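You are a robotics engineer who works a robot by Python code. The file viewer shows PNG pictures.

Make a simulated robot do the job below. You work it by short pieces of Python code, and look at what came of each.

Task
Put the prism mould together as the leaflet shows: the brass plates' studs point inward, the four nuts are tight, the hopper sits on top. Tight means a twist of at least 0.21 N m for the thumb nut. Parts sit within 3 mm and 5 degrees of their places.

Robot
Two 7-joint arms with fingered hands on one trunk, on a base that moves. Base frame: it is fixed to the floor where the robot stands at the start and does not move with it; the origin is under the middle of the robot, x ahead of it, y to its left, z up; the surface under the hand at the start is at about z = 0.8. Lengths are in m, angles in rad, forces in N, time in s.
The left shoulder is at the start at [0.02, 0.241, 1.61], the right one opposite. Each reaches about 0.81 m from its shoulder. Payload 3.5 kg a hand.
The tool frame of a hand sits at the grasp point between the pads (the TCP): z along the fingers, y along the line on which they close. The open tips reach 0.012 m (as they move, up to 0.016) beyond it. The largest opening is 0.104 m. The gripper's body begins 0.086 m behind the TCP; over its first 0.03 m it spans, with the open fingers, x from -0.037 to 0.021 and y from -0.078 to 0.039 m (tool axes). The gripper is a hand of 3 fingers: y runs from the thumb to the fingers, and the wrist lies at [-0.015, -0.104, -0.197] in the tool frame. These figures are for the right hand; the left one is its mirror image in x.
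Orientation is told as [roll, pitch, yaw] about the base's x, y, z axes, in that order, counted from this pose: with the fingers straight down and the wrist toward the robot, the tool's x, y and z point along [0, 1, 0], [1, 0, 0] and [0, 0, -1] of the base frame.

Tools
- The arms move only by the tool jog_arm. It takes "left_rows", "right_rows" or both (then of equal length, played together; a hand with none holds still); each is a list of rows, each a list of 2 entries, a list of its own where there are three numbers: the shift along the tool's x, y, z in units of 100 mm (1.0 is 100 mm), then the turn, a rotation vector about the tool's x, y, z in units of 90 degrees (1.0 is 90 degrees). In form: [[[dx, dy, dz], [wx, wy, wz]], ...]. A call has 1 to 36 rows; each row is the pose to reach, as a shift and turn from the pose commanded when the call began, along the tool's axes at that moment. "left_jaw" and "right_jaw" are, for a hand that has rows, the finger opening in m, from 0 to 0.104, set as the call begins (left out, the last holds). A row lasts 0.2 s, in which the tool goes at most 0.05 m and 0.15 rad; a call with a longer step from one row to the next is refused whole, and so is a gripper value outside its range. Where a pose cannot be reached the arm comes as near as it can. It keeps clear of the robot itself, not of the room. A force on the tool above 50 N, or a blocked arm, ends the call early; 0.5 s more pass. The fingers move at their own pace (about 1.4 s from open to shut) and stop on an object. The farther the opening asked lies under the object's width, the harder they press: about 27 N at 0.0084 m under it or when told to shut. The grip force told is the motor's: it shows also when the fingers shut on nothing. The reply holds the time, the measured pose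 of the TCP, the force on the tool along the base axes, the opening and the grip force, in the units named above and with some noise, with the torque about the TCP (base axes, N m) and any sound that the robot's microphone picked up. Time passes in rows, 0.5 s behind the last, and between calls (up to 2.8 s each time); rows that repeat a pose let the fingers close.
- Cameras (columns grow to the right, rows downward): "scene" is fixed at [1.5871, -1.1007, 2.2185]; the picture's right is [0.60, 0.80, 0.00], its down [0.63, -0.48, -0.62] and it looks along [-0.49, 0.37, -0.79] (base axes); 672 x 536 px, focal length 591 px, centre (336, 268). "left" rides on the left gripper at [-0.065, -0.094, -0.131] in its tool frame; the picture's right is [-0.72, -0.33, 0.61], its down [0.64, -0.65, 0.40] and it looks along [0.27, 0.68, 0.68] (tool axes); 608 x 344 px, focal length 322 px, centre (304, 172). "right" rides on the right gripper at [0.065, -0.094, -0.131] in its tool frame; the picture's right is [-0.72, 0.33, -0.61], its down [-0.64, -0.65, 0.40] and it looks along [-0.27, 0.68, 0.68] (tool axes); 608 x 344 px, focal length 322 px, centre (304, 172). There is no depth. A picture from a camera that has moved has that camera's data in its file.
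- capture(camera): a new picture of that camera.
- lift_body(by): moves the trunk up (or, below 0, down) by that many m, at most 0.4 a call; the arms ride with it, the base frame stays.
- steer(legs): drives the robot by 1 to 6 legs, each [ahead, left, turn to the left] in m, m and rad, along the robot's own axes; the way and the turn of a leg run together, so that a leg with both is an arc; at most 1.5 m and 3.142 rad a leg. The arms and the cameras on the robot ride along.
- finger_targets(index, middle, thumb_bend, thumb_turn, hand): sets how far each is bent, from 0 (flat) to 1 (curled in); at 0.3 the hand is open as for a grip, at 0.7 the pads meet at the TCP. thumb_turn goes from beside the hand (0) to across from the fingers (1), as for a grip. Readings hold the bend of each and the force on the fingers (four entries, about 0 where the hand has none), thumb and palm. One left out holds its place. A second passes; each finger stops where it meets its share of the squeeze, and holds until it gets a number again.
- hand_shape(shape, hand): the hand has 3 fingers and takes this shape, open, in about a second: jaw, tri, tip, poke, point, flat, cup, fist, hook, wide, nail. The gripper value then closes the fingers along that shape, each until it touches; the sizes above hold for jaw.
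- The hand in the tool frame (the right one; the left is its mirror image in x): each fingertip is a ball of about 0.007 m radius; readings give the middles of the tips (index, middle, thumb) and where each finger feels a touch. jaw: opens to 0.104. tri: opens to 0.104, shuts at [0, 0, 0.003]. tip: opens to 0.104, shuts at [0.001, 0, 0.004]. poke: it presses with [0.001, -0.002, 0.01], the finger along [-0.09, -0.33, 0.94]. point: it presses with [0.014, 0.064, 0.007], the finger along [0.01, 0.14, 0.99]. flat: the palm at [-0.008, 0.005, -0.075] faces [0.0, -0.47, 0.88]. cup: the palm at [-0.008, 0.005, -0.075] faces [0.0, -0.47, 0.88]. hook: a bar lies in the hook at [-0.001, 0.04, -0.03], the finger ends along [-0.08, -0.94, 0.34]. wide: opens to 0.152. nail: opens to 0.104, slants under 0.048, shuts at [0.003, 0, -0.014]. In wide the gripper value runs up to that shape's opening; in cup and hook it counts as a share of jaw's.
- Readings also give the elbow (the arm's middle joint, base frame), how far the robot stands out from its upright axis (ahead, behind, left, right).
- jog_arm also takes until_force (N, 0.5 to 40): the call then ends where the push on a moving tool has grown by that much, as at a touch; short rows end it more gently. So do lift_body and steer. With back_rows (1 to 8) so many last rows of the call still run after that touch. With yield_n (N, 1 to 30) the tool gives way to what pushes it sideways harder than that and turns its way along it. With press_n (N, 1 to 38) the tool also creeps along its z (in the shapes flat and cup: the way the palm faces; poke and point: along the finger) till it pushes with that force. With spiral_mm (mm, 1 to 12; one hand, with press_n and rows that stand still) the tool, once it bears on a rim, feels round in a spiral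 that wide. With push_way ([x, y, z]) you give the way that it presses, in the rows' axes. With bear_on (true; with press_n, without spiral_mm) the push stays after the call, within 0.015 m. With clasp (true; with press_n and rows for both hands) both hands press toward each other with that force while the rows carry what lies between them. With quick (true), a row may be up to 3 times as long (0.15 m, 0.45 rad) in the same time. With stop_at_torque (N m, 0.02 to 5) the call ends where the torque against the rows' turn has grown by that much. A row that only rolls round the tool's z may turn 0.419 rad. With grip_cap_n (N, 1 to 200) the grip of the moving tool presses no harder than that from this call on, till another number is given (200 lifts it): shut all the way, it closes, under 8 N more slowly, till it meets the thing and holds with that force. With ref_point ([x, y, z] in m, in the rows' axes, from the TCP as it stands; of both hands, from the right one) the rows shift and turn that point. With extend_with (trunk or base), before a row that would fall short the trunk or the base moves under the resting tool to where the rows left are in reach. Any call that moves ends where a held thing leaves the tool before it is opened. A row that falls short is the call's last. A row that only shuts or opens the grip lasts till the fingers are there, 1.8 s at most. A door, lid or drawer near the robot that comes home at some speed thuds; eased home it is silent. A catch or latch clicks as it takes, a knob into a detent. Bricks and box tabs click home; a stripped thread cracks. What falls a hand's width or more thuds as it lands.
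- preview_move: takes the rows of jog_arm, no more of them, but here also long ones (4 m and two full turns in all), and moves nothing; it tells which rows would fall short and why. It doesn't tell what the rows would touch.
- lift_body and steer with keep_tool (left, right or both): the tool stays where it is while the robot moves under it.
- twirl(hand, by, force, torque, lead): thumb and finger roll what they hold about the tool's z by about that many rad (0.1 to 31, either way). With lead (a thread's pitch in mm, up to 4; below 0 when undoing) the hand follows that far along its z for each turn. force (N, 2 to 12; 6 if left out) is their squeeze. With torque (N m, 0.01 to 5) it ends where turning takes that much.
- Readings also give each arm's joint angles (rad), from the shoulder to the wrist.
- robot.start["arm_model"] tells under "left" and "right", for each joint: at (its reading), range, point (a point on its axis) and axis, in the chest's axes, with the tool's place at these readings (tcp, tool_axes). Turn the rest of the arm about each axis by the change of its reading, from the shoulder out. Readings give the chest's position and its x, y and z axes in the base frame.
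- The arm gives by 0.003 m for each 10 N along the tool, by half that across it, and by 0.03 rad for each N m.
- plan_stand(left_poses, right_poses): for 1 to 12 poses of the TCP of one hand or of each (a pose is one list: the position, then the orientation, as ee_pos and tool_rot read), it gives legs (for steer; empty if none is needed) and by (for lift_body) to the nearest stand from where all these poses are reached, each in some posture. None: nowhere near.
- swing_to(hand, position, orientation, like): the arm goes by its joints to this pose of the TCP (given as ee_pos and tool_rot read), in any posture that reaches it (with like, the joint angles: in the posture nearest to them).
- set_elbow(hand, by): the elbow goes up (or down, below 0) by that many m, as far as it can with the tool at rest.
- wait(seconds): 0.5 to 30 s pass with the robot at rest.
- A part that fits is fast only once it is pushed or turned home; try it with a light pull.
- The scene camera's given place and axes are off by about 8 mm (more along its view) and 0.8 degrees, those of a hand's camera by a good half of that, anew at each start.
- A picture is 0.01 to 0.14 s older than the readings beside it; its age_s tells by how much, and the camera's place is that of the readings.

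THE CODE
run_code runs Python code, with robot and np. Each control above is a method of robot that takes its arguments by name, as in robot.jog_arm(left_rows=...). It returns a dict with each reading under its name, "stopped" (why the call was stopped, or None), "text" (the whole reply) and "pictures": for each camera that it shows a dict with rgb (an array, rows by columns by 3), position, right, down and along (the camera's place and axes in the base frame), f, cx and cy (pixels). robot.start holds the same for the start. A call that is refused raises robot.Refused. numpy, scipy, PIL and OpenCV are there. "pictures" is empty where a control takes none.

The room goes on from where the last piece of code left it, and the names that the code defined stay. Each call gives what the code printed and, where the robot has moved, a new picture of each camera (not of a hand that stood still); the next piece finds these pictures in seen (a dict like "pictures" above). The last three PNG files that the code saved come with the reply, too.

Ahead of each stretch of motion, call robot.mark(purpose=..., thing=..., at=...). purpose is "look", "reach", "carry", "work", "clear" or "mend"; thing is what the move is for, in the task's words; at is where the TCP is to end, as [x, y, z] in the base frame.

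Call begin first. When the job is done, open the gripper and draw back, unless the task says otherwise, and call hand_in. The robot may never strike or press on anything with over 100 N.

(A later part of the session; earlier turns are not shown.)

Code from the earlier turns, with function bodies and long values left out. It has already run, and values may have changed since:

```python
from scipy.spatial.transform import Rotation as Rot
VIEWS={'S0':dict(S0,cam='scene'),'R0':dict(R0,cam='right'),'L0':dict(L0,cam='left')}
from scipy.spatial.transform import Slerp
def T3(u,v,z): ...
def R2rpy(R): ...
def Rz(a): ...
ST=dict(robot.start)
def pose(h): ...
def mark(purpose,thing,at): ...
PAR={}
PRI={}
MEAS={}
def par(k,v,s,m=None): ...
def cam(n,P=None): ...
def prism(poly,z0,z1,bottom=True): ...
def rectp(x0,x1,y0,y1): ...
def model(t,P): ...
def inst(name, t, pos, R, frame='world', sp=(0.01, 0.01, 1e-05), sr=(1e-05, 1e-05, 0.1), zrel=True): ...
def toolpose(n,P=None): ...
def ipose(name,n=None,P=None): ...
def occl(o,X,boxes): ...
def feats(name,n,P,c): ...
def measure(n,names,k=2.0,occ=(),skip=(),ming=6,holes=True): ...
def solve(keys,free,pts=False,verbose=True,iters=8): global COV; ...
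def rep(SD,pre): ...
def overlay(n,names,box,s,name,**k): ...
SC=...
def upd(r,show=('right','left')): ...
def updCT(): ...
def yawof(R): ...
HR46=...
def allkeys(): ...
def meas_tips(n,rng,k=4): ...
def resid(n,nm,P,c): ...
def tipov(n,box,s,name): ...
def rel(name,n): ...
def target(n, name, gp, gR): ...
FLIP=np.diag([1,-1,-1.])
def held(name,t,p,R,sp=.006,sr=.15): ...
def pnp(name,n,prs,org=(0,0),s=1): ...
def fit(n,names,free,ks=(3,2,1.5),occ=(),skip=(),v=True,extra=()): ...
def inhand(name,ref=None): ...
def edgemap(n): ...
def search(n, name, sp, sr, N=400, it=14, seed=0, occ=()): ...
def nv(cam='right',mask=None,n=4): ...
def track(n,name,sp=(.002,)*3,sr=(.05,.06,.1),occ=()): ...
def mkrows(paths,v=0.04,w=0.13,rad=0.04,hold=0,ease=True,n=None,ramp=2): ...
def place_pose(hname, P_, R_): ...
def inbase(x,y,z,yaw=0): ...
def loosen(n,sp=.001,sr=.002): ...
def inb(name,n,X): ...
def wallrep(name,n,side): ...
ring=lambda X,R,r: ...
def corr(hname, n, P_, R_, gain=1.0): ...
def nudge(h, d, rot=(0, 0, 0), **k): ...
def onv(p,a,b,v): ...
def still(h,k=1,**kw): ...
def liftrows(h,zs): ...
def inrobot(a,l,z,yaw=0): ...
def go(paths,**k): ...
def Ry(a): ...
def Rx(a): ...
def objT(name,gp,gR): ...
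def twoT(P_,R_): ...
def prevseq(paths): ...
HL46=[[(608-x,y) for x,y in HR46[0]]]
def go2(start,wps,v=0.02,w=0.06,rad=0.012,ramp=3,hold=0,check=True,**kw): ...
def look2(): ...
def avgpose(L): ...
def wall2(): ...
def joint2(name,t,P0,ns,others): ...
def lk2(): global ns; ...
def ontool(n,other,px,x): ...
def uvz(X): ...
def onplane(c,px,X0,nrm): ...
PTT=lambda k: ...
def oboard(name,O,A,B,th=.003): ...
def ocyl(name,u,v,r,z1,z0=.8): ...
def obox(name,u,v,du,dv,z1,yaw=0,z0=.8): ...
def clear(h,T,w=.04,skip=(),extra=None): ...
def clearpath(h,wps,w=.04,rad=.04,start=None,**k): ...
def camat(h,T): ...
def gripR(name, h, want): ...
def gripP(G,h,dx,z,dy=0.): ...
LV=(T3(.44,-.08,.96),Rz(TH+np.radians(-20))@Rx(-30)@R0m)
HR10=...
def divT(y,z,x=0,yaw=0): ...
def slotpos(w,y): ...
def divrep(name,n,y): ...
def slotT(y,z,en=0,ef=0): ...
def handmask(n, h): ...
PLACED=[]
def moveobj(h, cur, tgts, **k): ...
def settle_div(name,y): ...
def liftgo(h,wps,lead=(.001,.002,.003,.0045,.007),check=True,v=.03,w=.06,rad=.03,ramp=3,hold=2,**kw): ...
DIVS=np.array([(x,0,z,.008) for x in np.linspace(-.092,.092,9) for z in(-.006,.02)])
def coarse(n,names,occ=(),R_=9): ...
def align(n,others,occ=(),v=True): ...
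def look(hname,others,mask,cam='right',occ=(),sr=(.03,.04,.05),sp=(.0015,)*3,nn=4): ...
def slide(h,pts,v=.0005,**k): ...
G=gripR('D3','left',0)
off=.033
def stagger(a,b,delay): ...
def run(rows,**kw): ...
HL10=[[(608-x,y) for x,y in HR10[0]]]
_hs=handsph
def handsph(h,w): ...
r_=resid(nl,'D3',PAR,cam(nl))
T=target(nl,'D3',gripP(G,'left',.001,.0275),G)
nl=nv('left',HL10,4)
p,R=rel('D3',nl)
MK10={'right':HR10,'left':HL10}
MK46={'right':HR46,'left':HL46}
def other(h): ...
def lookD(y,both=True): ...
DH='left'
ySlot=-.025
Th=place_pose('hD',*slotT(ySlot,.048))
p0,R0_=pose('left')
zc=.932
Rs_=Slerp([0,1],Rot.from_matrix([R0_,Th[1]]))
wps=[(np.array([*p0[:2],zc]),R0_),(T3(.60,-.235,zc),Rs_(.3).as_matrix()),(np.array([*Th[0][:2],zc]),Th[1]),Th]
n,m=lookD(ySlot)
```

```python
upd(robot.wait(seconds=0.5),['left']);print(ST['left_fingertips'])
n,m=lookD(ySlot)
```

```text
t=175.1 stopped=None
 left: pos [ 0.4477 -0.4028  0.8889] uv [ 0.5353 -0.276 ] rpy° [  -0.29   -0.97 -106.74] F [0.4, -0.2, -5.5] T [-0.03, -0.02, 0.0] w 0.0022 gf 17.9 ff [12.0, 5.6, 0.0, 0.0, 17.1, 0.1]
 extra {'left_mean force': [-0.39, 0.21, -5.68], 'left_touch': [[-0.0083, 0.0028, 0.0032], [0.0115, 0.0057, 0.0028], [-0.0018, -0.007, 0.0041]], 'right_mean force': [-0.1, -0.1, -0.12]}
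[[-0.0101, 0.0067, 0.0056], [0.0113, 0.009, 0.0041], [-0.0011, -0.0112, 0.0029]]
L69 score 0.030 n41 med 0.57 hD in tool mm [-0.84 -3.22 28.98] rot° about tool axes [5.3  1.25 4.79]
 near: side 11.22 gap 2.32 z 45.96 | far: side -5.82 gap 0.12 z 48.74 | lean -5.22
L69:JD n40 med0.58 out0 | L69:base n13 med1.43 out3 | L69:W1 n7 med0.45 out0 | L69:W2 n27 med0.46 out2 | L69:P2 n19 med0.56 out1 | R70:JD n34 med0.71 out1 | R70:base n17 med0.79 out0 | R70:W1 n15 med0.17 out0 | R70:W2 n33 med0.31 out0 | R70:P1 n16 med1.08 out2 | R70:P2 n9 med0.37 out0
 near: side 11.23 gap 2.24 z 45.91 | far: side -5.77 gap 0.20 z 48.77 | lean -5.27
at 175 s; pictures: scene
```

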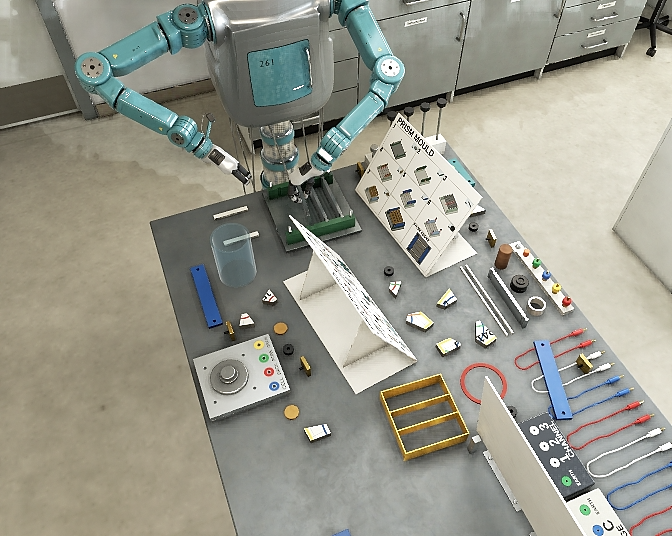

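```python
mark('work','third steel divider',inbase(0,ySlot,.027)[0])
moveobj('left',ipose('JD'),[slotT(ySlot,.0445)],v=.002,w=.018,ramp=2,hold=2)
n,m=lookD(ySlot)
```

```text
t=177.6 stopped=None
 left: pos [ 0.4468 -0.4033  0.8887] uv [ 0.5345 -0.2767] rpy° [  -1.2    -6.25 -101.7 ] F [0.2, -0.1, -5.2] T [-0.01, -0.02, -0.02] w 0.0005 gf 18.7 ff [14.2, 4.5, 0.0, 0.1, 18.7, 0.0]
 extra {'left_mean force': [0.25, 0.17, -6.05], 'left_touch': [[-0.0084, 0.0021, 0.0052], [0.0109, 0.0028, 0.0025], [-0.0039, -0.0073, 0.0046]], 'right_mean force': [0.18, -0.09, 0.28], "left joints allow a turn about the tool's z of": [0.873, -0.175]}
L71 score 0.031 n34 med 0.38 hD in tool mm [-4.94 -4.1  30.36] rot° about tool axes [ 5.51 -2.8  -2.92]
 near: side -12.68 gap -2.12 z 51.03 | far: side 12.73 gap 5.84 z 36.89 | lean 0.24
L71:JD n34 med0.47 out0 | L71:base n12 med0.67 out2 | L71:W1 n2 med0.76 out0 | L71:W2 n19 med0.47 out2 | L71:P2 n14 med0.87 out1 | R72:JD n25 med0.54 out2 | R72:base n17 med0.86 out1 | R72:W1 n12 med0.16 out0 | R72:W2 n32 med0.39 out0 | R72:P1 n17 med0.92 out1 | R72:P2 n13 med0.29 out1
 near: side -12.93 gap -2.19 z 50.61 | far: side 12.89 gap 5.92 z 36.91 | lean 0.05
at 178 s; pictures: scene, left
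```

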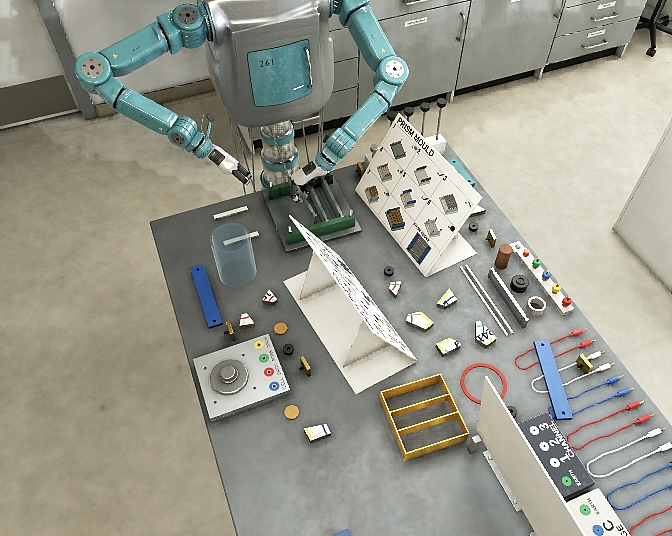

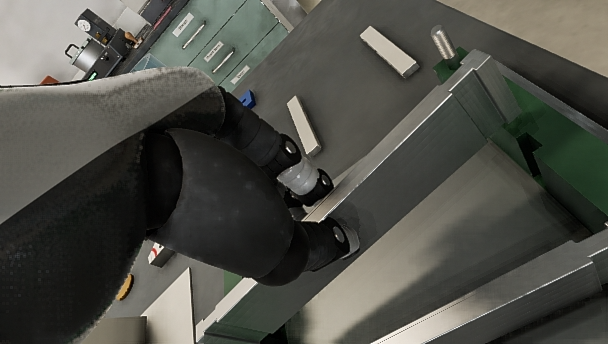

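```python
j=ipose('JD');bp,bR=ipose('base');yw=yawof(bR.T@j[1]);c_=inb('JD',None,[0,0,0]);print(np.degrees(yw),c_)
a=inbase(c_[0],c_[1],.0465,yw);b=slotT(ySlot,.0455);b=(b[0],b[1]@Rz(yw*.25));c=(b[0]-[0,0,.0035],b[1])
mark('mend','third steel divider',inbase(0,ySlot,.07)[0])
moveobj('left',j,[a,b,c],v=.0015,w=.014,rad=.001,ramp=2,hold=2)
n,m=lookD(ySlot);print(ST['left_fingertips'])
```

```text
7.405958550548733 [-0.0042 -0.0253  0.0438]
t=181.3 stopped=None
 left: pos [ 0.4483 -0.4038  0.885 ] uv [ 0.5361 -0.2768] rpy° [   2.69   -6.7  -107.43] F [1.0, -0.3, -6.4] T [-0.03, -0.02, 0.0] w 0.0008 gf 18.1 ff [12.9, 4.7, 0.0, 0.1, 17.5, 0.0]
 extra {'left_mean force': [-0.39, -0.34, -5.47], 'left_touch': [[-0.0031, 0.0033, 0.0037], [0.0105, 0.0032, 0.0026], [-0.0005, -0.0073, 0.0041]], 'right_mean force': [-0.06, 0.28, 0.02], "left joints allow a turn about the tool's z of": [0.873, -0.175]}
L73 score 0.024 n21 med 0.61 hD in tool mm [-6.87 -2.54 31.12] rot° about tool axes [ 4.57  1.01 -3.52]
 near: side -6.27 gap -0.63 z 35.24 | far: side 3.53 gap 2.80 z 46.62 | lean 1.23
L73:JD n21 med0.65 out2 | L73:base n12 med1.02 out2 | L73:W1 n3 med0.56 out0 | L73:W2 n24 med0.50 out2 | L73:P2 n12 med0.51 out0 | R74:JD n21 med1.13 out6 | R74:base n16 med0.70 out0 | R74:W1 n15 med0.10 out0 | R74:W2 n30 med0.30 out0 | R74:P1 n16 med1.04 out2 | R74:P2 n12 med0.43 out0
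 near: side -6.15 gap -0.63 z 35.34 | far: side 3.63 gap 2.81 z 46.78 | lean 1.18
[[-0.0026, 0.0074, 0.0048], [0.012, 0.0076, 0.004], [-0.0006, -0.0123, 0.0037]]
at 181 s; pictures: scene, left
```

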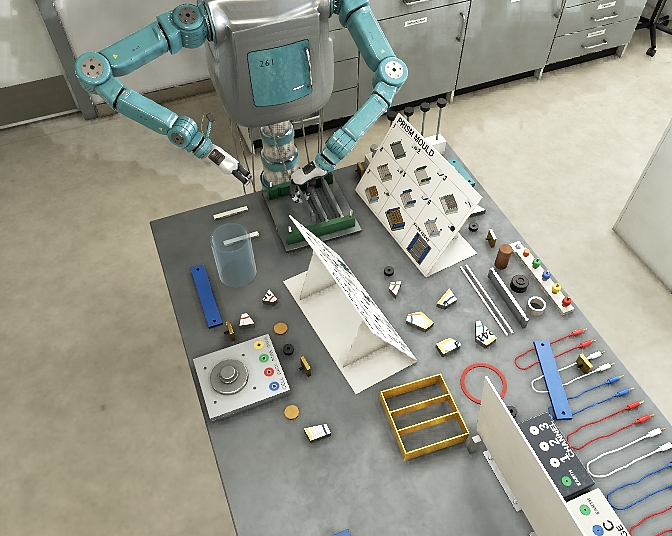

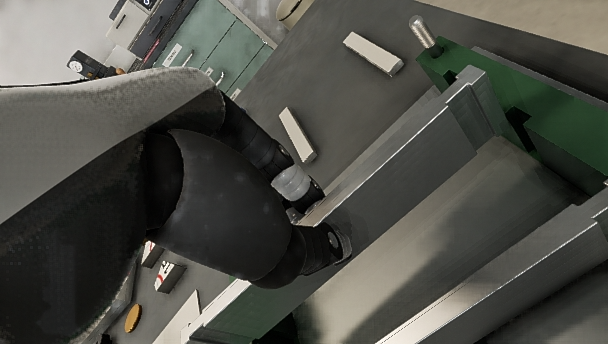

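```python
def track(n,name,sp=(.002,)*3,sr=(.05,.06,.1),occ=(),tries=3):
    ks=[f'o.{name}.{i}' for i in range(6)];x0=[PAR[k] for k in ks];best=None
    for t in range(tries):
        for k,a in zip(ks,x0):PAR[k]=a
        f=1+1.2*t;s=search(n,name,np.array(sp)*f,np.array(sr)*(1+.4*t),N=1000,occ=occ,seed=t);fit(n,[name],[f'o.{name}.'],v=False,occ=occ);r=resid(n,name,PAR,cam(n));q=(np.abs(r)<2.5).sum()
        if best is None or q>best[0]:best=(q,s,[PAR[k] for k in ks],MEAS[n,name],len(r),np.median(np.abs(r)))
    for k,a in zip(ks,best[2]):PAR[k]=a
    MEAS[n,name]=best[3];print(n,f'score {best[1]:.3f} n{best[4]} good {best[0]} med {best[5]:.2f}',end=' ');return inhand(name)
st=['base','W1','W2']+PLACED
track(n,'hD',(.002,)*3,(.03,.04,.04));align(n,st,['hD']);joint2('JD','div',ipose('hD',n),{'left':n,'right':m},st);divrep('JD',n,ySlot)
overlay(n,['W1','W2','JD'],(160,20,608,344),3,'a.png',gam=.6);overlay(m,['W1','W2','JD'],(60,40,360,300),4,'b.png',gam=.6)
```

```text
L73 score 0.027 n34 good 34 med 0.59 hD in tool mm [ 1.46 -3.45 30.24] rot° about tool axes [ 4.36  1.4  -3.84]
L73:base n12 med0.88 out2 | L73:W1 n4 med0.36 out1 | L73:W2 n25 med0.47 out2 | L73:P2 n12 med0.51 out0
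L73:JD n34 med0.62 out0 | L73:base n12 med0.87 out2 | L73:W1 n4 med0.30 out1 | L73:W2 n25 med0.45 out2 | L73:P2 n12 med0.57 out1 | R74:JD n33 med0.43 out0 | R74:base n16 med0.75 out0 | R74:W1 n15 med0.09 out0 | R74:W2 n30 med0.38 out0 | R74:P1 n16 med1.07 out2 | R74:P2 n12 med0.43 out0
 near: side -6.10 gap 7.68 z 35.60 | far: side 5.13 gap -5.35 z 48.38 | lean 1.35
at 181 s; pictures: a.png, b.png
```

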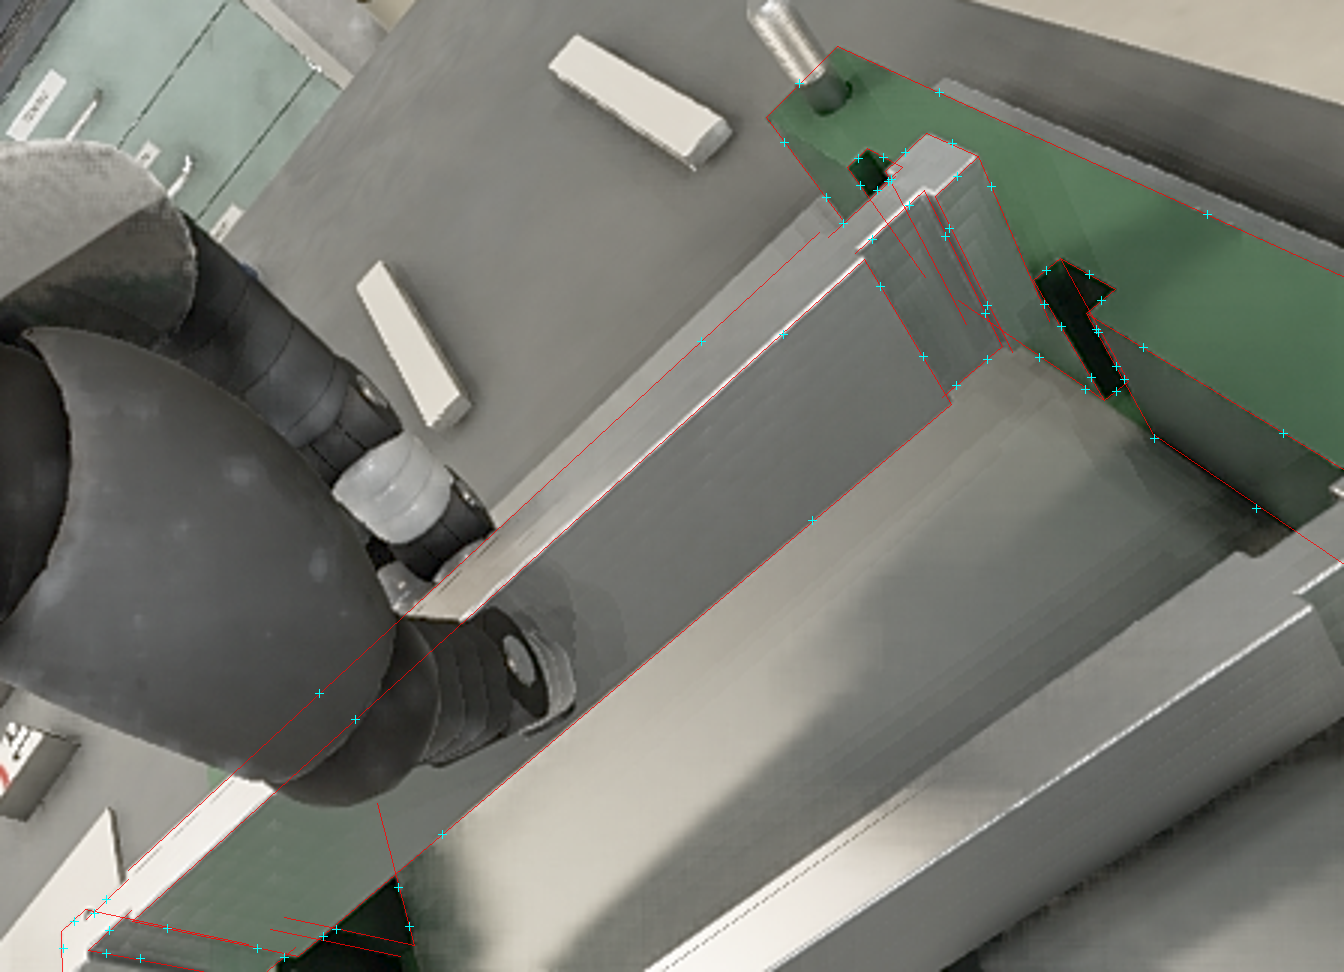

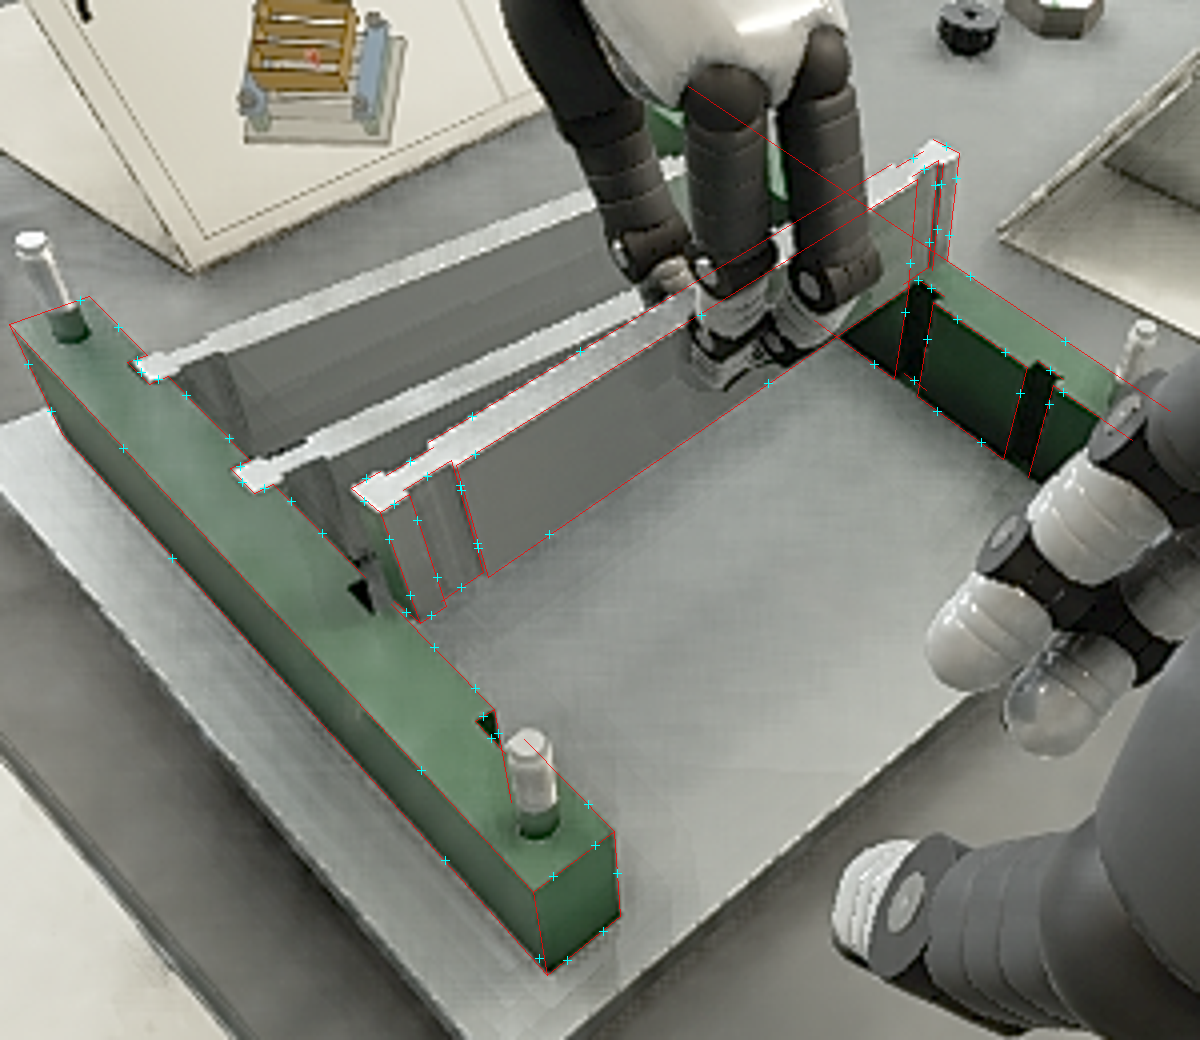

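```python
j=ipose('JD');yw=yawof(bR.T@j[1]);c_=inb('JD',None,[0,0,0]);print(np.degrees(yw),c_)
a=inbase(c_[0],c_[1],.048,yw);b=slotT(ySlot,.047)
moveobj('left',j,[a,b],v=.0015,w=.014,rad=.002,ramp=2,hold=3,grip_cap_n=13,left_jaw=0.0)
n,m=lookD(ySlot);print(ST['left_fingertips'])
```

```text
3.110913317996669 [ 0.0063 -0.0258  0.042 ]
t=184.2 stopped=None
 left: pos [ 0.4438 -0.4018  0.8892] uv [ 0.5312 -0.276 ] rpy° [  -1.26   -5.27 -110.47] F [-0.3, -0.6, -5.5] T [-0.02, 0.03, 0.02] w 0.0008 gf 13.0 ff [8.8, 3.5, 0.1, 0.0, 12.3, 0.0]
 extra {'left_mean force': [0.1, -0.33, -6.03], 'left_touch': [[-0.0063, 0.0025, 0.0051], [0.0121, 0.0037, 0.0038], [0.0005, -0.0074, 0.0036]], 'right_mean force': [0.18, 0.0, -0.09], "left joints allow a turn about the tool's z of": [0.698, -0.349]}
L75 score 0.030 n44 good 38 med 0.53 hD in tool mm [ 1.1  -3.36 31.38] rot° about tool axes [4.38 0.11 4.45]
 near: side 14.53 gap 1.27 z 47.03 | far: side -14.63 gap 2.66 z 43.69 | lean -0.16
L75:JD n42 med0.48 out4 | L75:base n11 med0.94 out2 | L75:W1 n5 med0.29 out0 | L75:W2 n24 med0.30 out1 | L75:P2 n21 med0.52 out1 | R76:JD n34 med0.48 out1 | R76:base n16 med0.75 out0 | R76:W1 n13 med0.16 out0 | R76:W2 n33 med0.26 out0 | R76:P1 n14 med0.96 out2 | R76:P2 n9 med0.39 out0
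 near: side 14.59 gap 1.30 z 47.09 | far: side -14.70 gap 2.65 z 43.62 | lean -0.21
[[-0.0059, 0.0065, 0.0052], [0.0101, 0.0095, 0.0039], [0.001, -0.0118, 0.0026]]
at 184 s; pictures: scene, left
```

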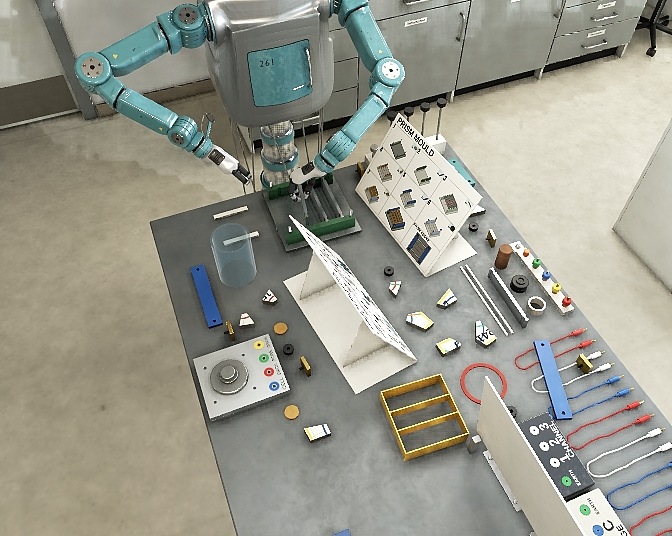

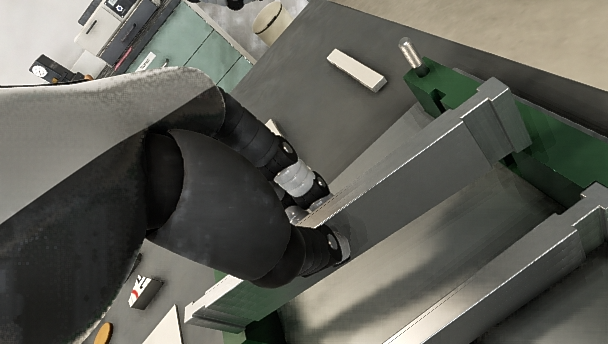

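```python
j=ipose('JD');yw=yawof(bR.T@j[1]);c_=inb('JD',None,[0,0,0]);print(np.degrees(yw),c_)
s0=slotT(ySlot,.0393);a=(s0[0],j[1]);a=inbase(*(bR.T@(s0[0]-bp))[:2],.0393,yw);b=(a[0],a[1]@Rz(np.radians(10)))
moveobj('left',j,[a,b],v=.0015,w=.014,rad=.0005,ramp=1,hold=1)
n,m=lookD(ySlot);print(ST['left_fingertips'])
```

```text
-8.772611155289692 [-0.0009 -0.0254  0.0454]
t=188.1 stopped=None
 left: pos [ 0.4444 -0.402   0.8849] uv [ 0.5319 -0.2761] rpy° [  -0.29   -5.33 -100.73] F [-0.8, -1.2, -4.1] T [-0.01, -0.04, -0.06] w 0.0008 gf 13.4 ff [9.6, 3.6, 0.1, 0.0, 12.8, 0.1]
 extra {'left_touch': [[-0.0069, 0.0032, 0.0059], [0.0121, 0.0022, 0.0031], [-0.0008, -0.007, 0.0039]], "left joints allow a turn about the tool's z of": [1.047, -0.175]}
L77 score 0.030 n36 good 36 med 0.60 hD in tool mm [ 0.13 -3.02 31.83] rot° about tool axes [ 3.83  0.4  -0.09]
 near: side -10.09 gap 0.16 z 40.29 | far: side 9.81 gap 2.41 z 40.51 | lean 0.52
L77:JD n38 med0.55 out1 | L77:base n14 med0.89 out2 | L77:W1 n5 med1.92 out1 | L77:W2 n23 med0.40 out3 | L77:P2 n16 med0.32 out1 | R78:JD n30 med0.44 out1 | R78:base n17 med0.82 out0 | R78:W1 n13 med0.20 out0 | R78:W2 n33 med0.33 out0 | R78:P1 n16 med1.13 out2 | R78:P2 n13 med0.37 out0
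 near: side -9.91 gap 0.14 z 40.52 | far: side 9.80 gap 2.42 z 40.61 | lean 0.52
[[-0.0067, 0.0072, 0.005], [0.0118, 0.0085, 0.0044], [-0.0013, -0.0116, 0.0037]]
at 188 s; pictures: scene, left
```

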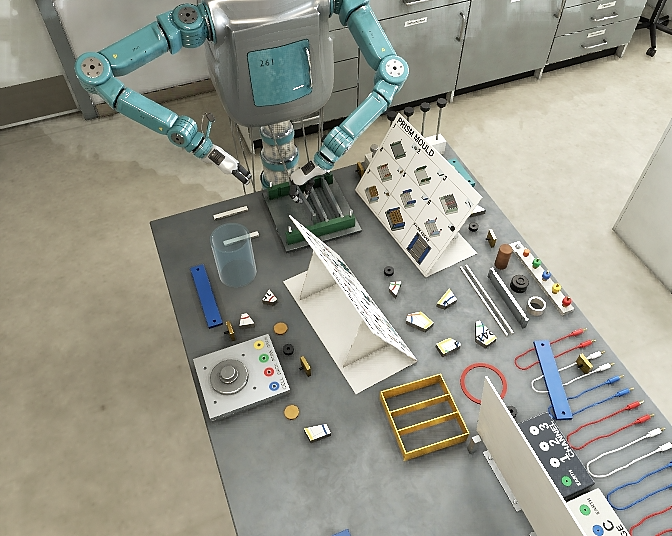

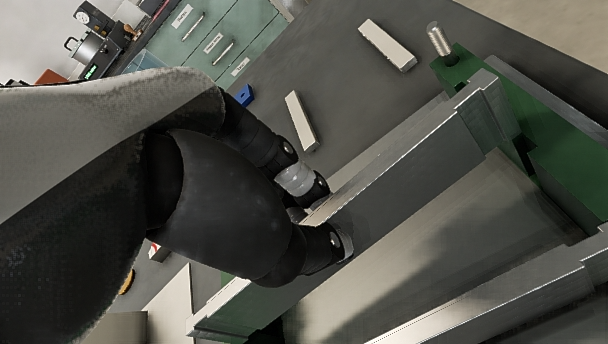

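```python
j=ipose('JD');a=(j[0]+bR@[.001,0,-.001],j[1]);b=(a[0]-[0,0,.0005],j[1]@Rz(np.radians(-6.3)))
moveobj('left',j,[a,b],v=.0006,w=.007,rad=.0002,ramp=1,hold=1)
n,m=lookD(ySlot);print(ST['left_fingertips'])
```

```text
t=192.2 stopped=None
 left: pos [ 0.4439 -0.4009  0.8845] uv [ 0.5311 -0.2751] rpy° [  -0.17   -5.61 -106.91] F [-0.1, -0.2, 0.2] T [0.0, 0.01, 0.01] w 0.0029 gf 12.8 ff [10.6, 2.4, 0.0, 0.0, 13.6, 0.0]
 extra {'left_touch': [[-0.0054, 0.0039, 0.0043], [0.01, 0.0011, 0.0026], [-0.0013, -0.0072, 0.0028]], "left joints allow a turn about the tool's z of": [0.873, -0.175]}
L79 score 0.026 n30 good 30 med 0.40 hD in tool mm [ 0.42 -3.2  30.71] rot° about tool axes [ 3.96  0.34 -5.78]
 near: side -9.63 gap 1.00 z 41.19 | far: side 9.41 gap 1.49 z 40.24 | lean 0.53
L79:JD n30 med0.48 out0 | L79:base n13 med1.24 out3 | L79:W1 n3 med0.65 out0 | L79:W2 n24 med0.90 out2 | L79:P2 n18 med0.83 out0 | R80:JD n31 med0.69 out0 | R80:base n17 med0.88 out0 | R80:W1 n13 med0.14 out0 | R80:W2 n34 med0.42 out0 | R80:P1 n16 med0.98 out1 | R80:P2 n14 med0.45 out0
 near: side -10.07 gap 0.84 z 40.62 | far: side 9.67 gap 1.72 z 40.44 | lean 0.30
[[-0.0045, 0.0077, 0.0053], [0.0118, 0.0076, 0.0032], [-0.0013, -0.0116, 0.0037]]
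at 192 s; pictures: scene, left
```

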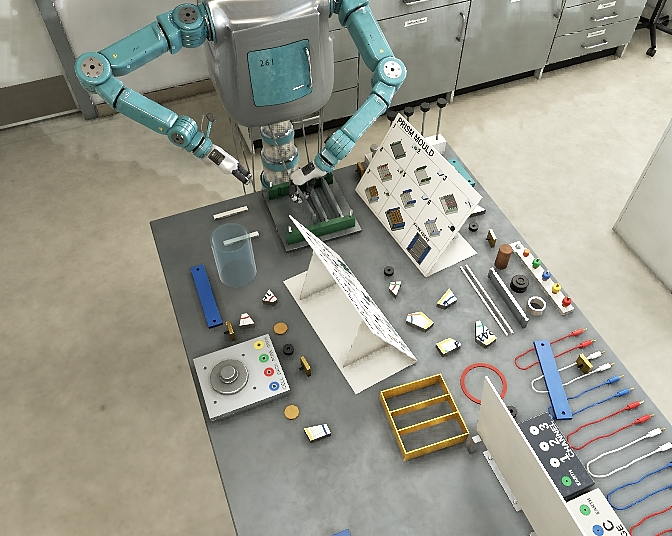

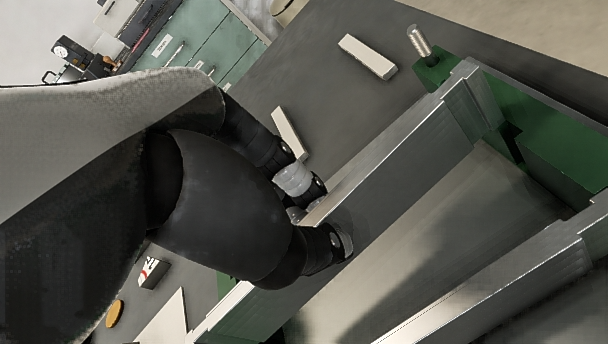

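```python
j=ipose('JD');inst('D3w','div',bR.T@(j[0]-bp),bR.T@j[1],frame='base',sp=(.003,.003,.0003),sr=(.004,.004,.03))
G=gripR('D3w','right',90);pre=objT('D3w',gripP(G,'right',.001,.068),G)
p0,R0_=pose('left');pl=[(p0+[0,0,.055],R0_),LV]
pr=[(pre[0]+[0,0,.03],pre[1]),pre]
rows=stagger(mkrows({'left':pl},rad=.02),mkrows({'right':pr},v=.035,rad=.02,hold=1),8)
print(robot.preview_move(**rows)['text'])
mark('mend','third steel divider',objT('D3w',[0,0,.027],G)[0])
still('left',1,left_jaw=0.028)
run(rows,right_jaw=0.026)
DH='right';st=['base','W1','W2']+PLACED
n=nv('right',HR46,4);align(n,st,['D3w'],v=False);m=nv('left',HL46,4);VIEWS[m]['mask']=HL46+handmask(m,'right');align(m,st,['D3w'],v=False)
search(n,'D3w',(.001,.001,0),(0,0,.01),N=500)
joint2('JD','div',ipose('D3w'),{'right':n,'left':m},st);divrep('JD',n,ySlot)
p,R=rel('JD',n);print(p,np.degrees(Rot.from_matrix(R@G).as_rotvec()))
```

```text
every row is in reach
left fingertips at the last pose, as now bent (base frame): [[0.408, -0.201, 0.957], [0.417, -0.188, 0.951], [0.395, -0.186, 0.957]]
right fingertips at the last pose, as now bent (base frame): [[0.445, -0.38, 0.919], [0.462, -0.384, 0.919], [0.443, -0.422, 0.92]]
t=194.4 stopped=None
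 left: pos [ 0.4439 -0.4008  0.8849] uv [ 0.5311 -0.275 ] rpy° [  -0.06   -5.5  -106.97] F [0.7, 0.0, 0.1] T [-0.03, 0.02, -0.02] w 0.0269 gf 0.1 ff [0.0, 0.1, 0.0, 0.0, 0.0, 0.0]
 extra {'left_mean force': [0.06, 0.01, -0.76], 'right_mean force': [-0.11, -0.04, 0.0], "left joints allow a turn about the tool's z of": [0.873, -0.175]}
t=199.0 stopped=None
 left: pos [ 0.4048 -0.1908  0.9591] uv [ 0.44   -0.0818] rpy° [-29.91  -0.34 -34.72] F [-0.3, -0.4, -0.9] T [0.0, 0.01, 0.03] w 0.0272 gf 0.1 ff [0.0, 0.0, 0.1, 0.0, 0.1, 0.0]
 right: pos [ 0.4459 -0.4005  0.9213] uv [ 0.5329 -0.2742] rpy° [ 0.4   0.29 79.3 ] F [0.2, 0.7, 0.1] T [0.04, 0.01, 0.01] w 0.0262 gf 0.1 ff [0.0, 0.0, 0.0, 0.0, 0.0, 0.0]
 extra {"left joints allow a turn about the tool's z of": [0.175, -2.094], "right joints allow a turn about the tool's z of": [0.349, -2.269]}
R81:JD n37 med0.61 out0 | R81:base n11 med0.85 out0 | R81:W1 n6 med0.59 out0 | R81:W2 n35 med0.70 out3 | R81:P1 n18 med0.90 out0 | R81:P2 n17 med1.15 out2 | L82:JD n34 med0.54 out1 | L82:base n14 med0.72 out0 | L82:W1 n16 med0.62 out0 | L82:W2 n36 med0.46 out0 | L82:P1 n17 med0.69 out0 | L82:P2 n22 med0.60 out1
 near: side -7.20 gap 0.65 z 40.47 | far: side 7.38 gap 1.47 z 40.20 | lean 0.30
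[ 0.0002 -0.0001  0.0677] [-0.0851 -0.4878  1.5378]
at 199 s; pictures: scene, right, left
```

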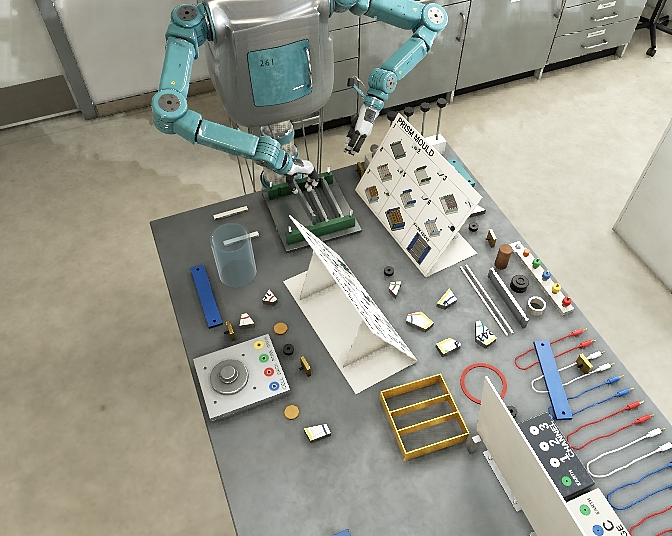

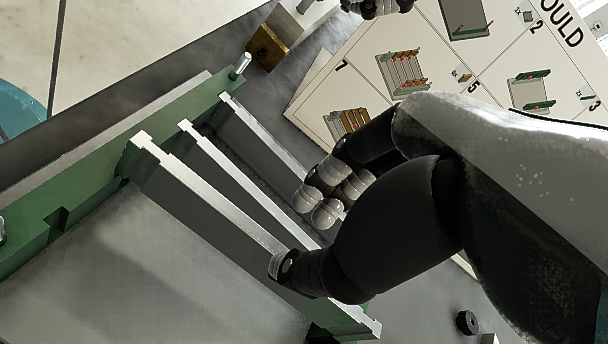

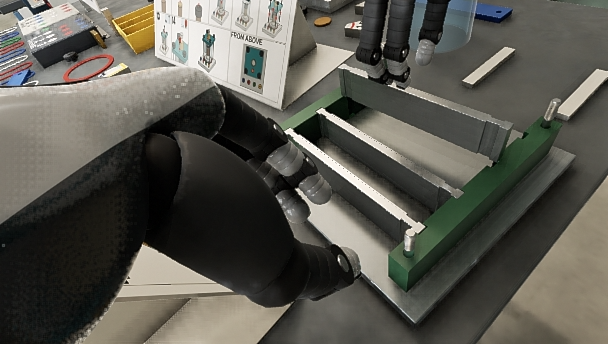

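```python
T=target(n,'JD',gripP(G,'right',.001,.027),G);print((T[0]-pose('right')[0])*1000)
go({'right':[T]},v=0.012,hold=1)
still('right',1,right_jaw=0.0,grip_cap_n=18)
j=ipose('JD');held('hD','div',[.001,-.0007,.027],G.T);DYAW=0 if (bR.T@j[1])[0,0]>0 else 1
mark('work','third steel divider',inbase(0,ySlot,.027)[0])
moveobj('right',j,[(j[0]+[0,0,.005],j[1]),slotT(ySlot,.0458)],v=.0012,w=.014,rad=.001,ramp=1,hold=2)
n,m=lookD(ySlot)
```

```text
[  0.2204  -0.3886 -40.7439]
t=200.5 stopped=None
 right: pos [ 0.4485 -0.402   0.8827] uv [ 0.5358 -0.275 ] rpy° [-0.23  0.23 77.69] F [-0.1, -0.4, -0.6] T [0.02, -0.03, -0.04] w 0.0262 gf 0.0 ff [0.1, 0.1, 0.1, 0.0, 0.0, 0.0]
 extra {"right joints allow a turn about the tool's z of": [0.175, -2.269]}
t=201.9 stopped=None
 right: pos [ 0.4483 -0.4018  0.8824] uv [ 0.5356 -0.2749] rpy° [-0.23  0.23 77.86] F [-0.4, 1.8, -0.1] T [0.0, 0.01, 0.04] w 0.0057 gf 18.6 ff [9.2, 6.3, 0.0, 0.0, 14.7, 0.0]
 extra {'left_mean force': [-0.23, 0.03, 0.05], 'right_mean force': [-0.29, 0.24, 0.13], 'right_touch': [[0.0049, 0.0053, 0.0038], [-0.0107, 0.0053, 0.0037], [0.0001, -0.0042, 0.0027]], "right joints allow a turn about the tool's z of": [0.175, -2.269]}
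t=204.6 stopped=None
 right: pos [ 0.4481 -0.4028  0.8852] uv [ 0.5356 -0.2759] rpy° [-0.34  0.17 73.4 ] F [-0.1, 0.3, -6.9] T [-0.03, -0.03, -0.03] w 0.0049 gf 17.8 ff [9.9, 6.6, 0.1, 0.1, 16.3, 0.0]
 extra {'left_mean force': [0.19, -0.63, 0.05], 'right_mean force': [-0.07, -0.21, -5.84], 'right_touch': [[0.0052, 0.0066, 0.0038], [-0.0103, 0.0046, 0.0047], [0.0008, -0.004, 0.0035]], "right joints allow a turn about the tool's z of": [0.175, -2.269]}
R83 score 0.030 n35 good 35 med 0.56 hD in tool mm [ 3.28  0.63 29.49] rot° about tool axes [ 2.47 -0.91  3.15]
 near: side 4.02 gap 0.27 z 40.25 | far: side -6.88 gap 1.73 z 44.08 | lean 2.68
R83:JD n37 med0.74 out0 | R83:base n11 med0.51 out1 | R83:W1 n9 med0.22 out0 | R83:W2 n49 med1.06 out3 | R83:P1 n19 med0.92 out0 | R83:P2 n12 med0.63 out0 | L84:JD n32 med0.51 out3 | L84:base n15 med0.80 out0 | L84:W1 n19 med0.53 out0 | L84:W2 n35 med0.44 out1 | L84:P1 n18 med0.72 out1 | L84:P2 n21 med0.52 out1
 near: side 3.61 gap 0.24 z 40.78 | far: side -6.93 gap 1.73 z 44.13 | lean 2.70
at 205 s; pictures: scene, right
```

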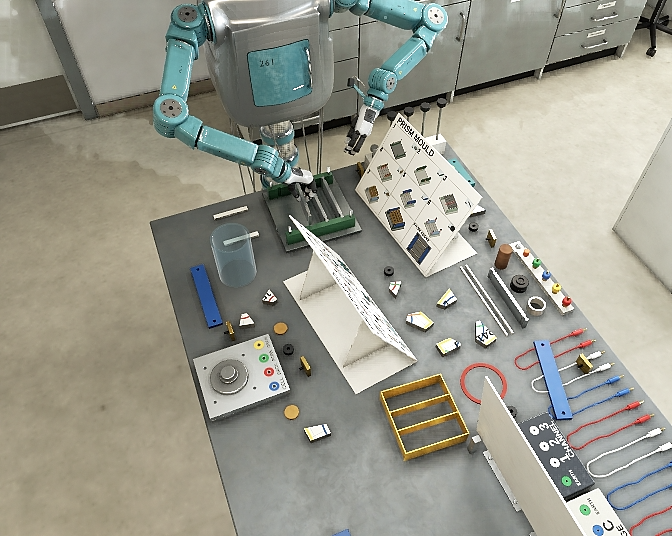

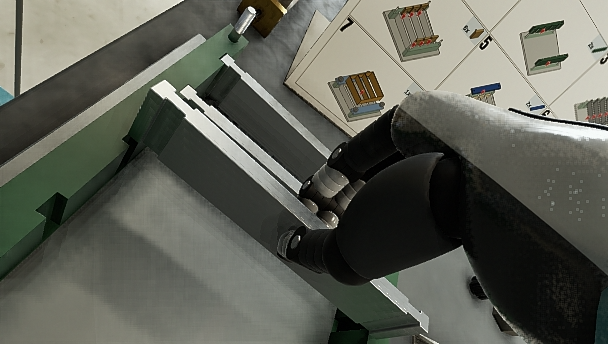

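```python
moveobj('right',ipose('JD'),[slotT(ySlot,.0432),slotT(ySlot,.0385)],v=.0012,w=.008,rad=.0005,ramp=1,hold=1,check=False)
n,m=lookD(ySlot)
```

```text
t=207.7 stopped=None
 right: pos [ 0.4491 -0.4019  0.8836] uv [ 0.5364 -0.2748] rpy° [ 0.34 -2.52 76.6 ] F [0.4, 0.3, -5.9] T [0.01, -0.01, 0.0] w 0.0048 gf 18.1 ff [9.6, 6.6, 0.0, 0.0, 16.3, 0.0]
 extra {'right_touch': [[0.0059, 0.0057, 0.0036], [-0.0112, 0.0064, 0.0043], [0.0012, -0.0035, 0.0039]], "right joints allow a turn about the tool's z of": [0.175, -2.269]}
R85 score 0.030 n34 good 34 med 0.58 hD in tool mm [ 2.87  0.49 29.37] rot° about tool axes [ 2.21 -1.51  3.18]
 near: side 1.09 gap 0.94 z 37.70 | far: side 0.85 gap 0.71 z 40.79 | lean -0.29
R85:JD n35 med0.62 out0 | R85:base n11 med0.77 out1 | R85:W1 n8 med0.32 out1 | R85:W2 n45 med0.82 out5 | R85:P1 n20 med1.02 out1 | R85:P2 n13 med0.64 out0 | L86:JD n33 med0.65 out3 | L86:base n17 med0.66 out1 | L86:W1 n17 med0.63 out0 | L86:W2 n35 med0.40 out1 | L86:P1 n16 med0.55 out0 | L86:P2 n20 med0.70 out1
 near: side 0.59 gap 1.02 z 38.32 | far: side 0.86 gap 0.62 z 40.81 | lean -0.25
at 208 s; pictures: scene, right
```

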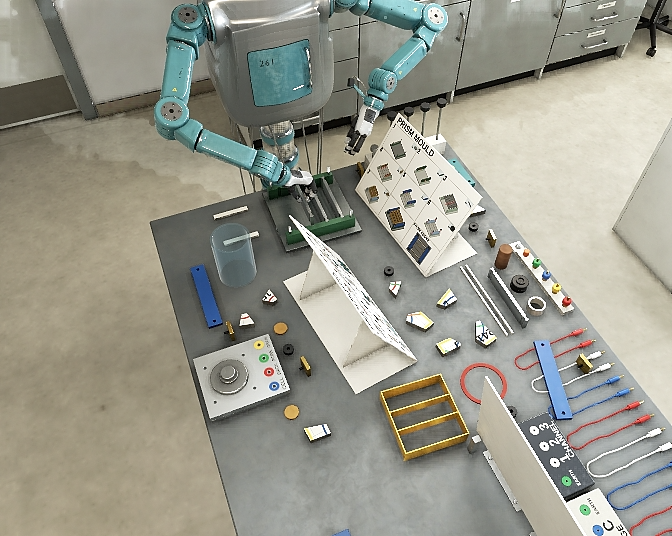

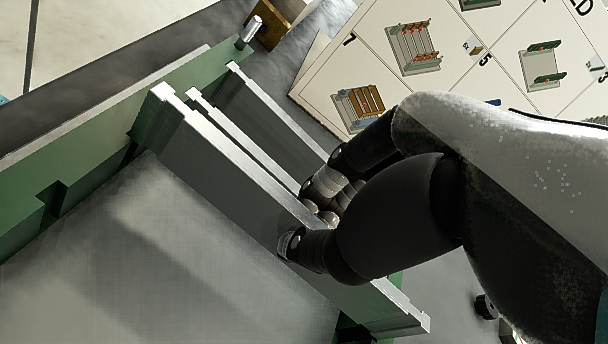

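```python
slide('right',[(0,-.1,-.8),(-.2,-1.3,-3.5)],v=.0006)
n,m=lookD(ySlot)
```

```text
t=209.4 stopped=None
 right: pos [ 0.4491 -0.4029  0.8802] uv [ 0.5366 -0.2757] rpy° [ 0.29 -2.52 76.55] F [0.3, 0.4, -6.0] T [0.02, -0.03, -0.06] w 0.006 gf 18.2 ff [11.3, 5.8, 0.1, 0.0, 16.9, 0.0]
 extra {'right_touch': [[0.0072, 0.0063, 0.0034], [-0.0107, 0.005, 0.0037], [-0.0002, -0.0047, 0.0032]], "right joints allow a turn about the tool's z of": [0.175, -2.094]}
R87 score 0.031 n35 good 35 med 0.63 hD in tool mm [ 3.21  0.86 29.3 ] rot° about tool axes [ 0.41 -1.48  3.01]
 near: side 0.33 gap 0.59 z 35.84 | far: side 0.32 gap 1.06 z 38.92 | lean -2.19
R87:JD n37 med0.57 out0 | R87:base n11 med0.70 out1 | R87:W1 n9 med0.30 out0 | R87:W2 n44 med0.77 out4 | R87:P1 n19 med1.11 out0 | R87:P2 n10 med0.41 out0 | L88:JD n32 med0.65 out0 | L88:base n15 med0.41 out0 | L88:W1 n18 med0.55 out1 | L88:W2 n36 med0.33 out1 | L88:P1 n15 med0.63 out0 | L88:P2 n18 med0.60 out0
 near: side -0.18 gap 0.68 z 36.51 | far: side 0.36 gap 0.96 z 38.89 | lean -2.14
at 209 s; pictures: scene
```

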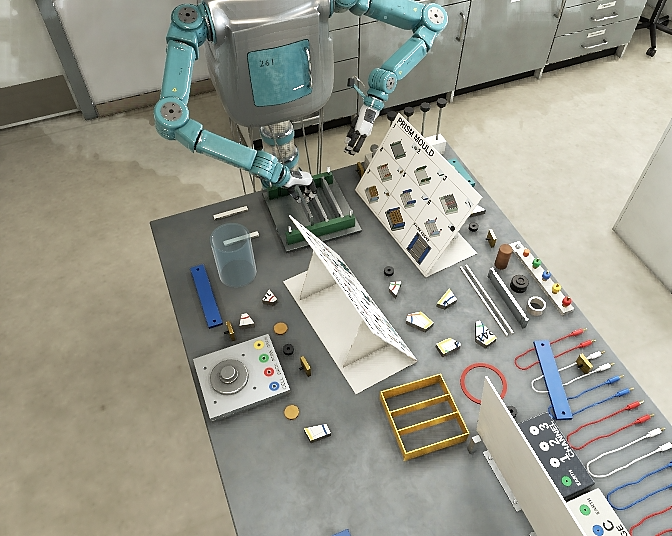

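```python
e=slotT(ySlot,-.003);e=(e[0]+bR@[-.001,0,0],e[1])
moveobj('right',ipose('JD'),[slotT(ySlot,.033),e],v=.004,w=.012,rad=.002,ramp=2,until_force=8)
n,m=lookD(ySlot)
```

```text
t=213.1 stopped=stopped in row 14 (right hand): the force on the tool changed by as much as was asked; the commanded pose now lies on the row's line, as far along as the tool got
 right: pos [ 0.448  -0.4016  0.843 ] uv [ 0.5352 -0.2748] rpy° [ 1.26 -0.8  76.26] F [-0.2, 0.1, -4.6] T [-0.02, -0.01, -0.02] w 0.0056 gf 17.6 ff [10.4, 5.9, 0.0, 0.1, 16.5, 0.0]
 extra {'right_touch': [[0.005, 0.0058, 0.0033], [-0.0104, 0.0044, 0.004], [0.0, -0.0056, 0.0027]], "right joints allow a turn about the tool's z of": [0.175, -1.047], 'stopped in row 14 (right hand)': "the force on the tool changed by as much as was asked; the commanded pose now lies on the row's line, as far along as the tool got"}
R89 score 0.029 n28 good 28 med 0.55 hD in tool mm [ 2.57  0.47 29.14] rot° about tool axes [ 0.6  -1.5   3.03]
 near: side 0.04 gap 0.06 z 0.08 | far: side -0.49 gap 1.57 z 0.73 | lean 0.07
R89:JD n30 med0.48 out0 | R89:base n5 med2.10 out1 | R89:W1 n7 med0.20 out0 | R89:W2 n41 med1.09 out7 | R89:P1 n17 med0.76 out0 | R89:P2 n22 med0.61 out2 | L90:JD n22 med0.74 out0 | L90:base n15 med0.61 out0 | L90:W1 n17 med0.49 out0 | L90:W2 n37 med0.36 out0 | L90:P1 n17 med0.84 out1 | L90:P2 n21 med0.61 out0
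 near: side -0.26 gap 0.16 z 0.39 | far: side -0.38 gap 1.46 z 0.55 | lean 0.17
at 213 s; pictures: scene, right
```

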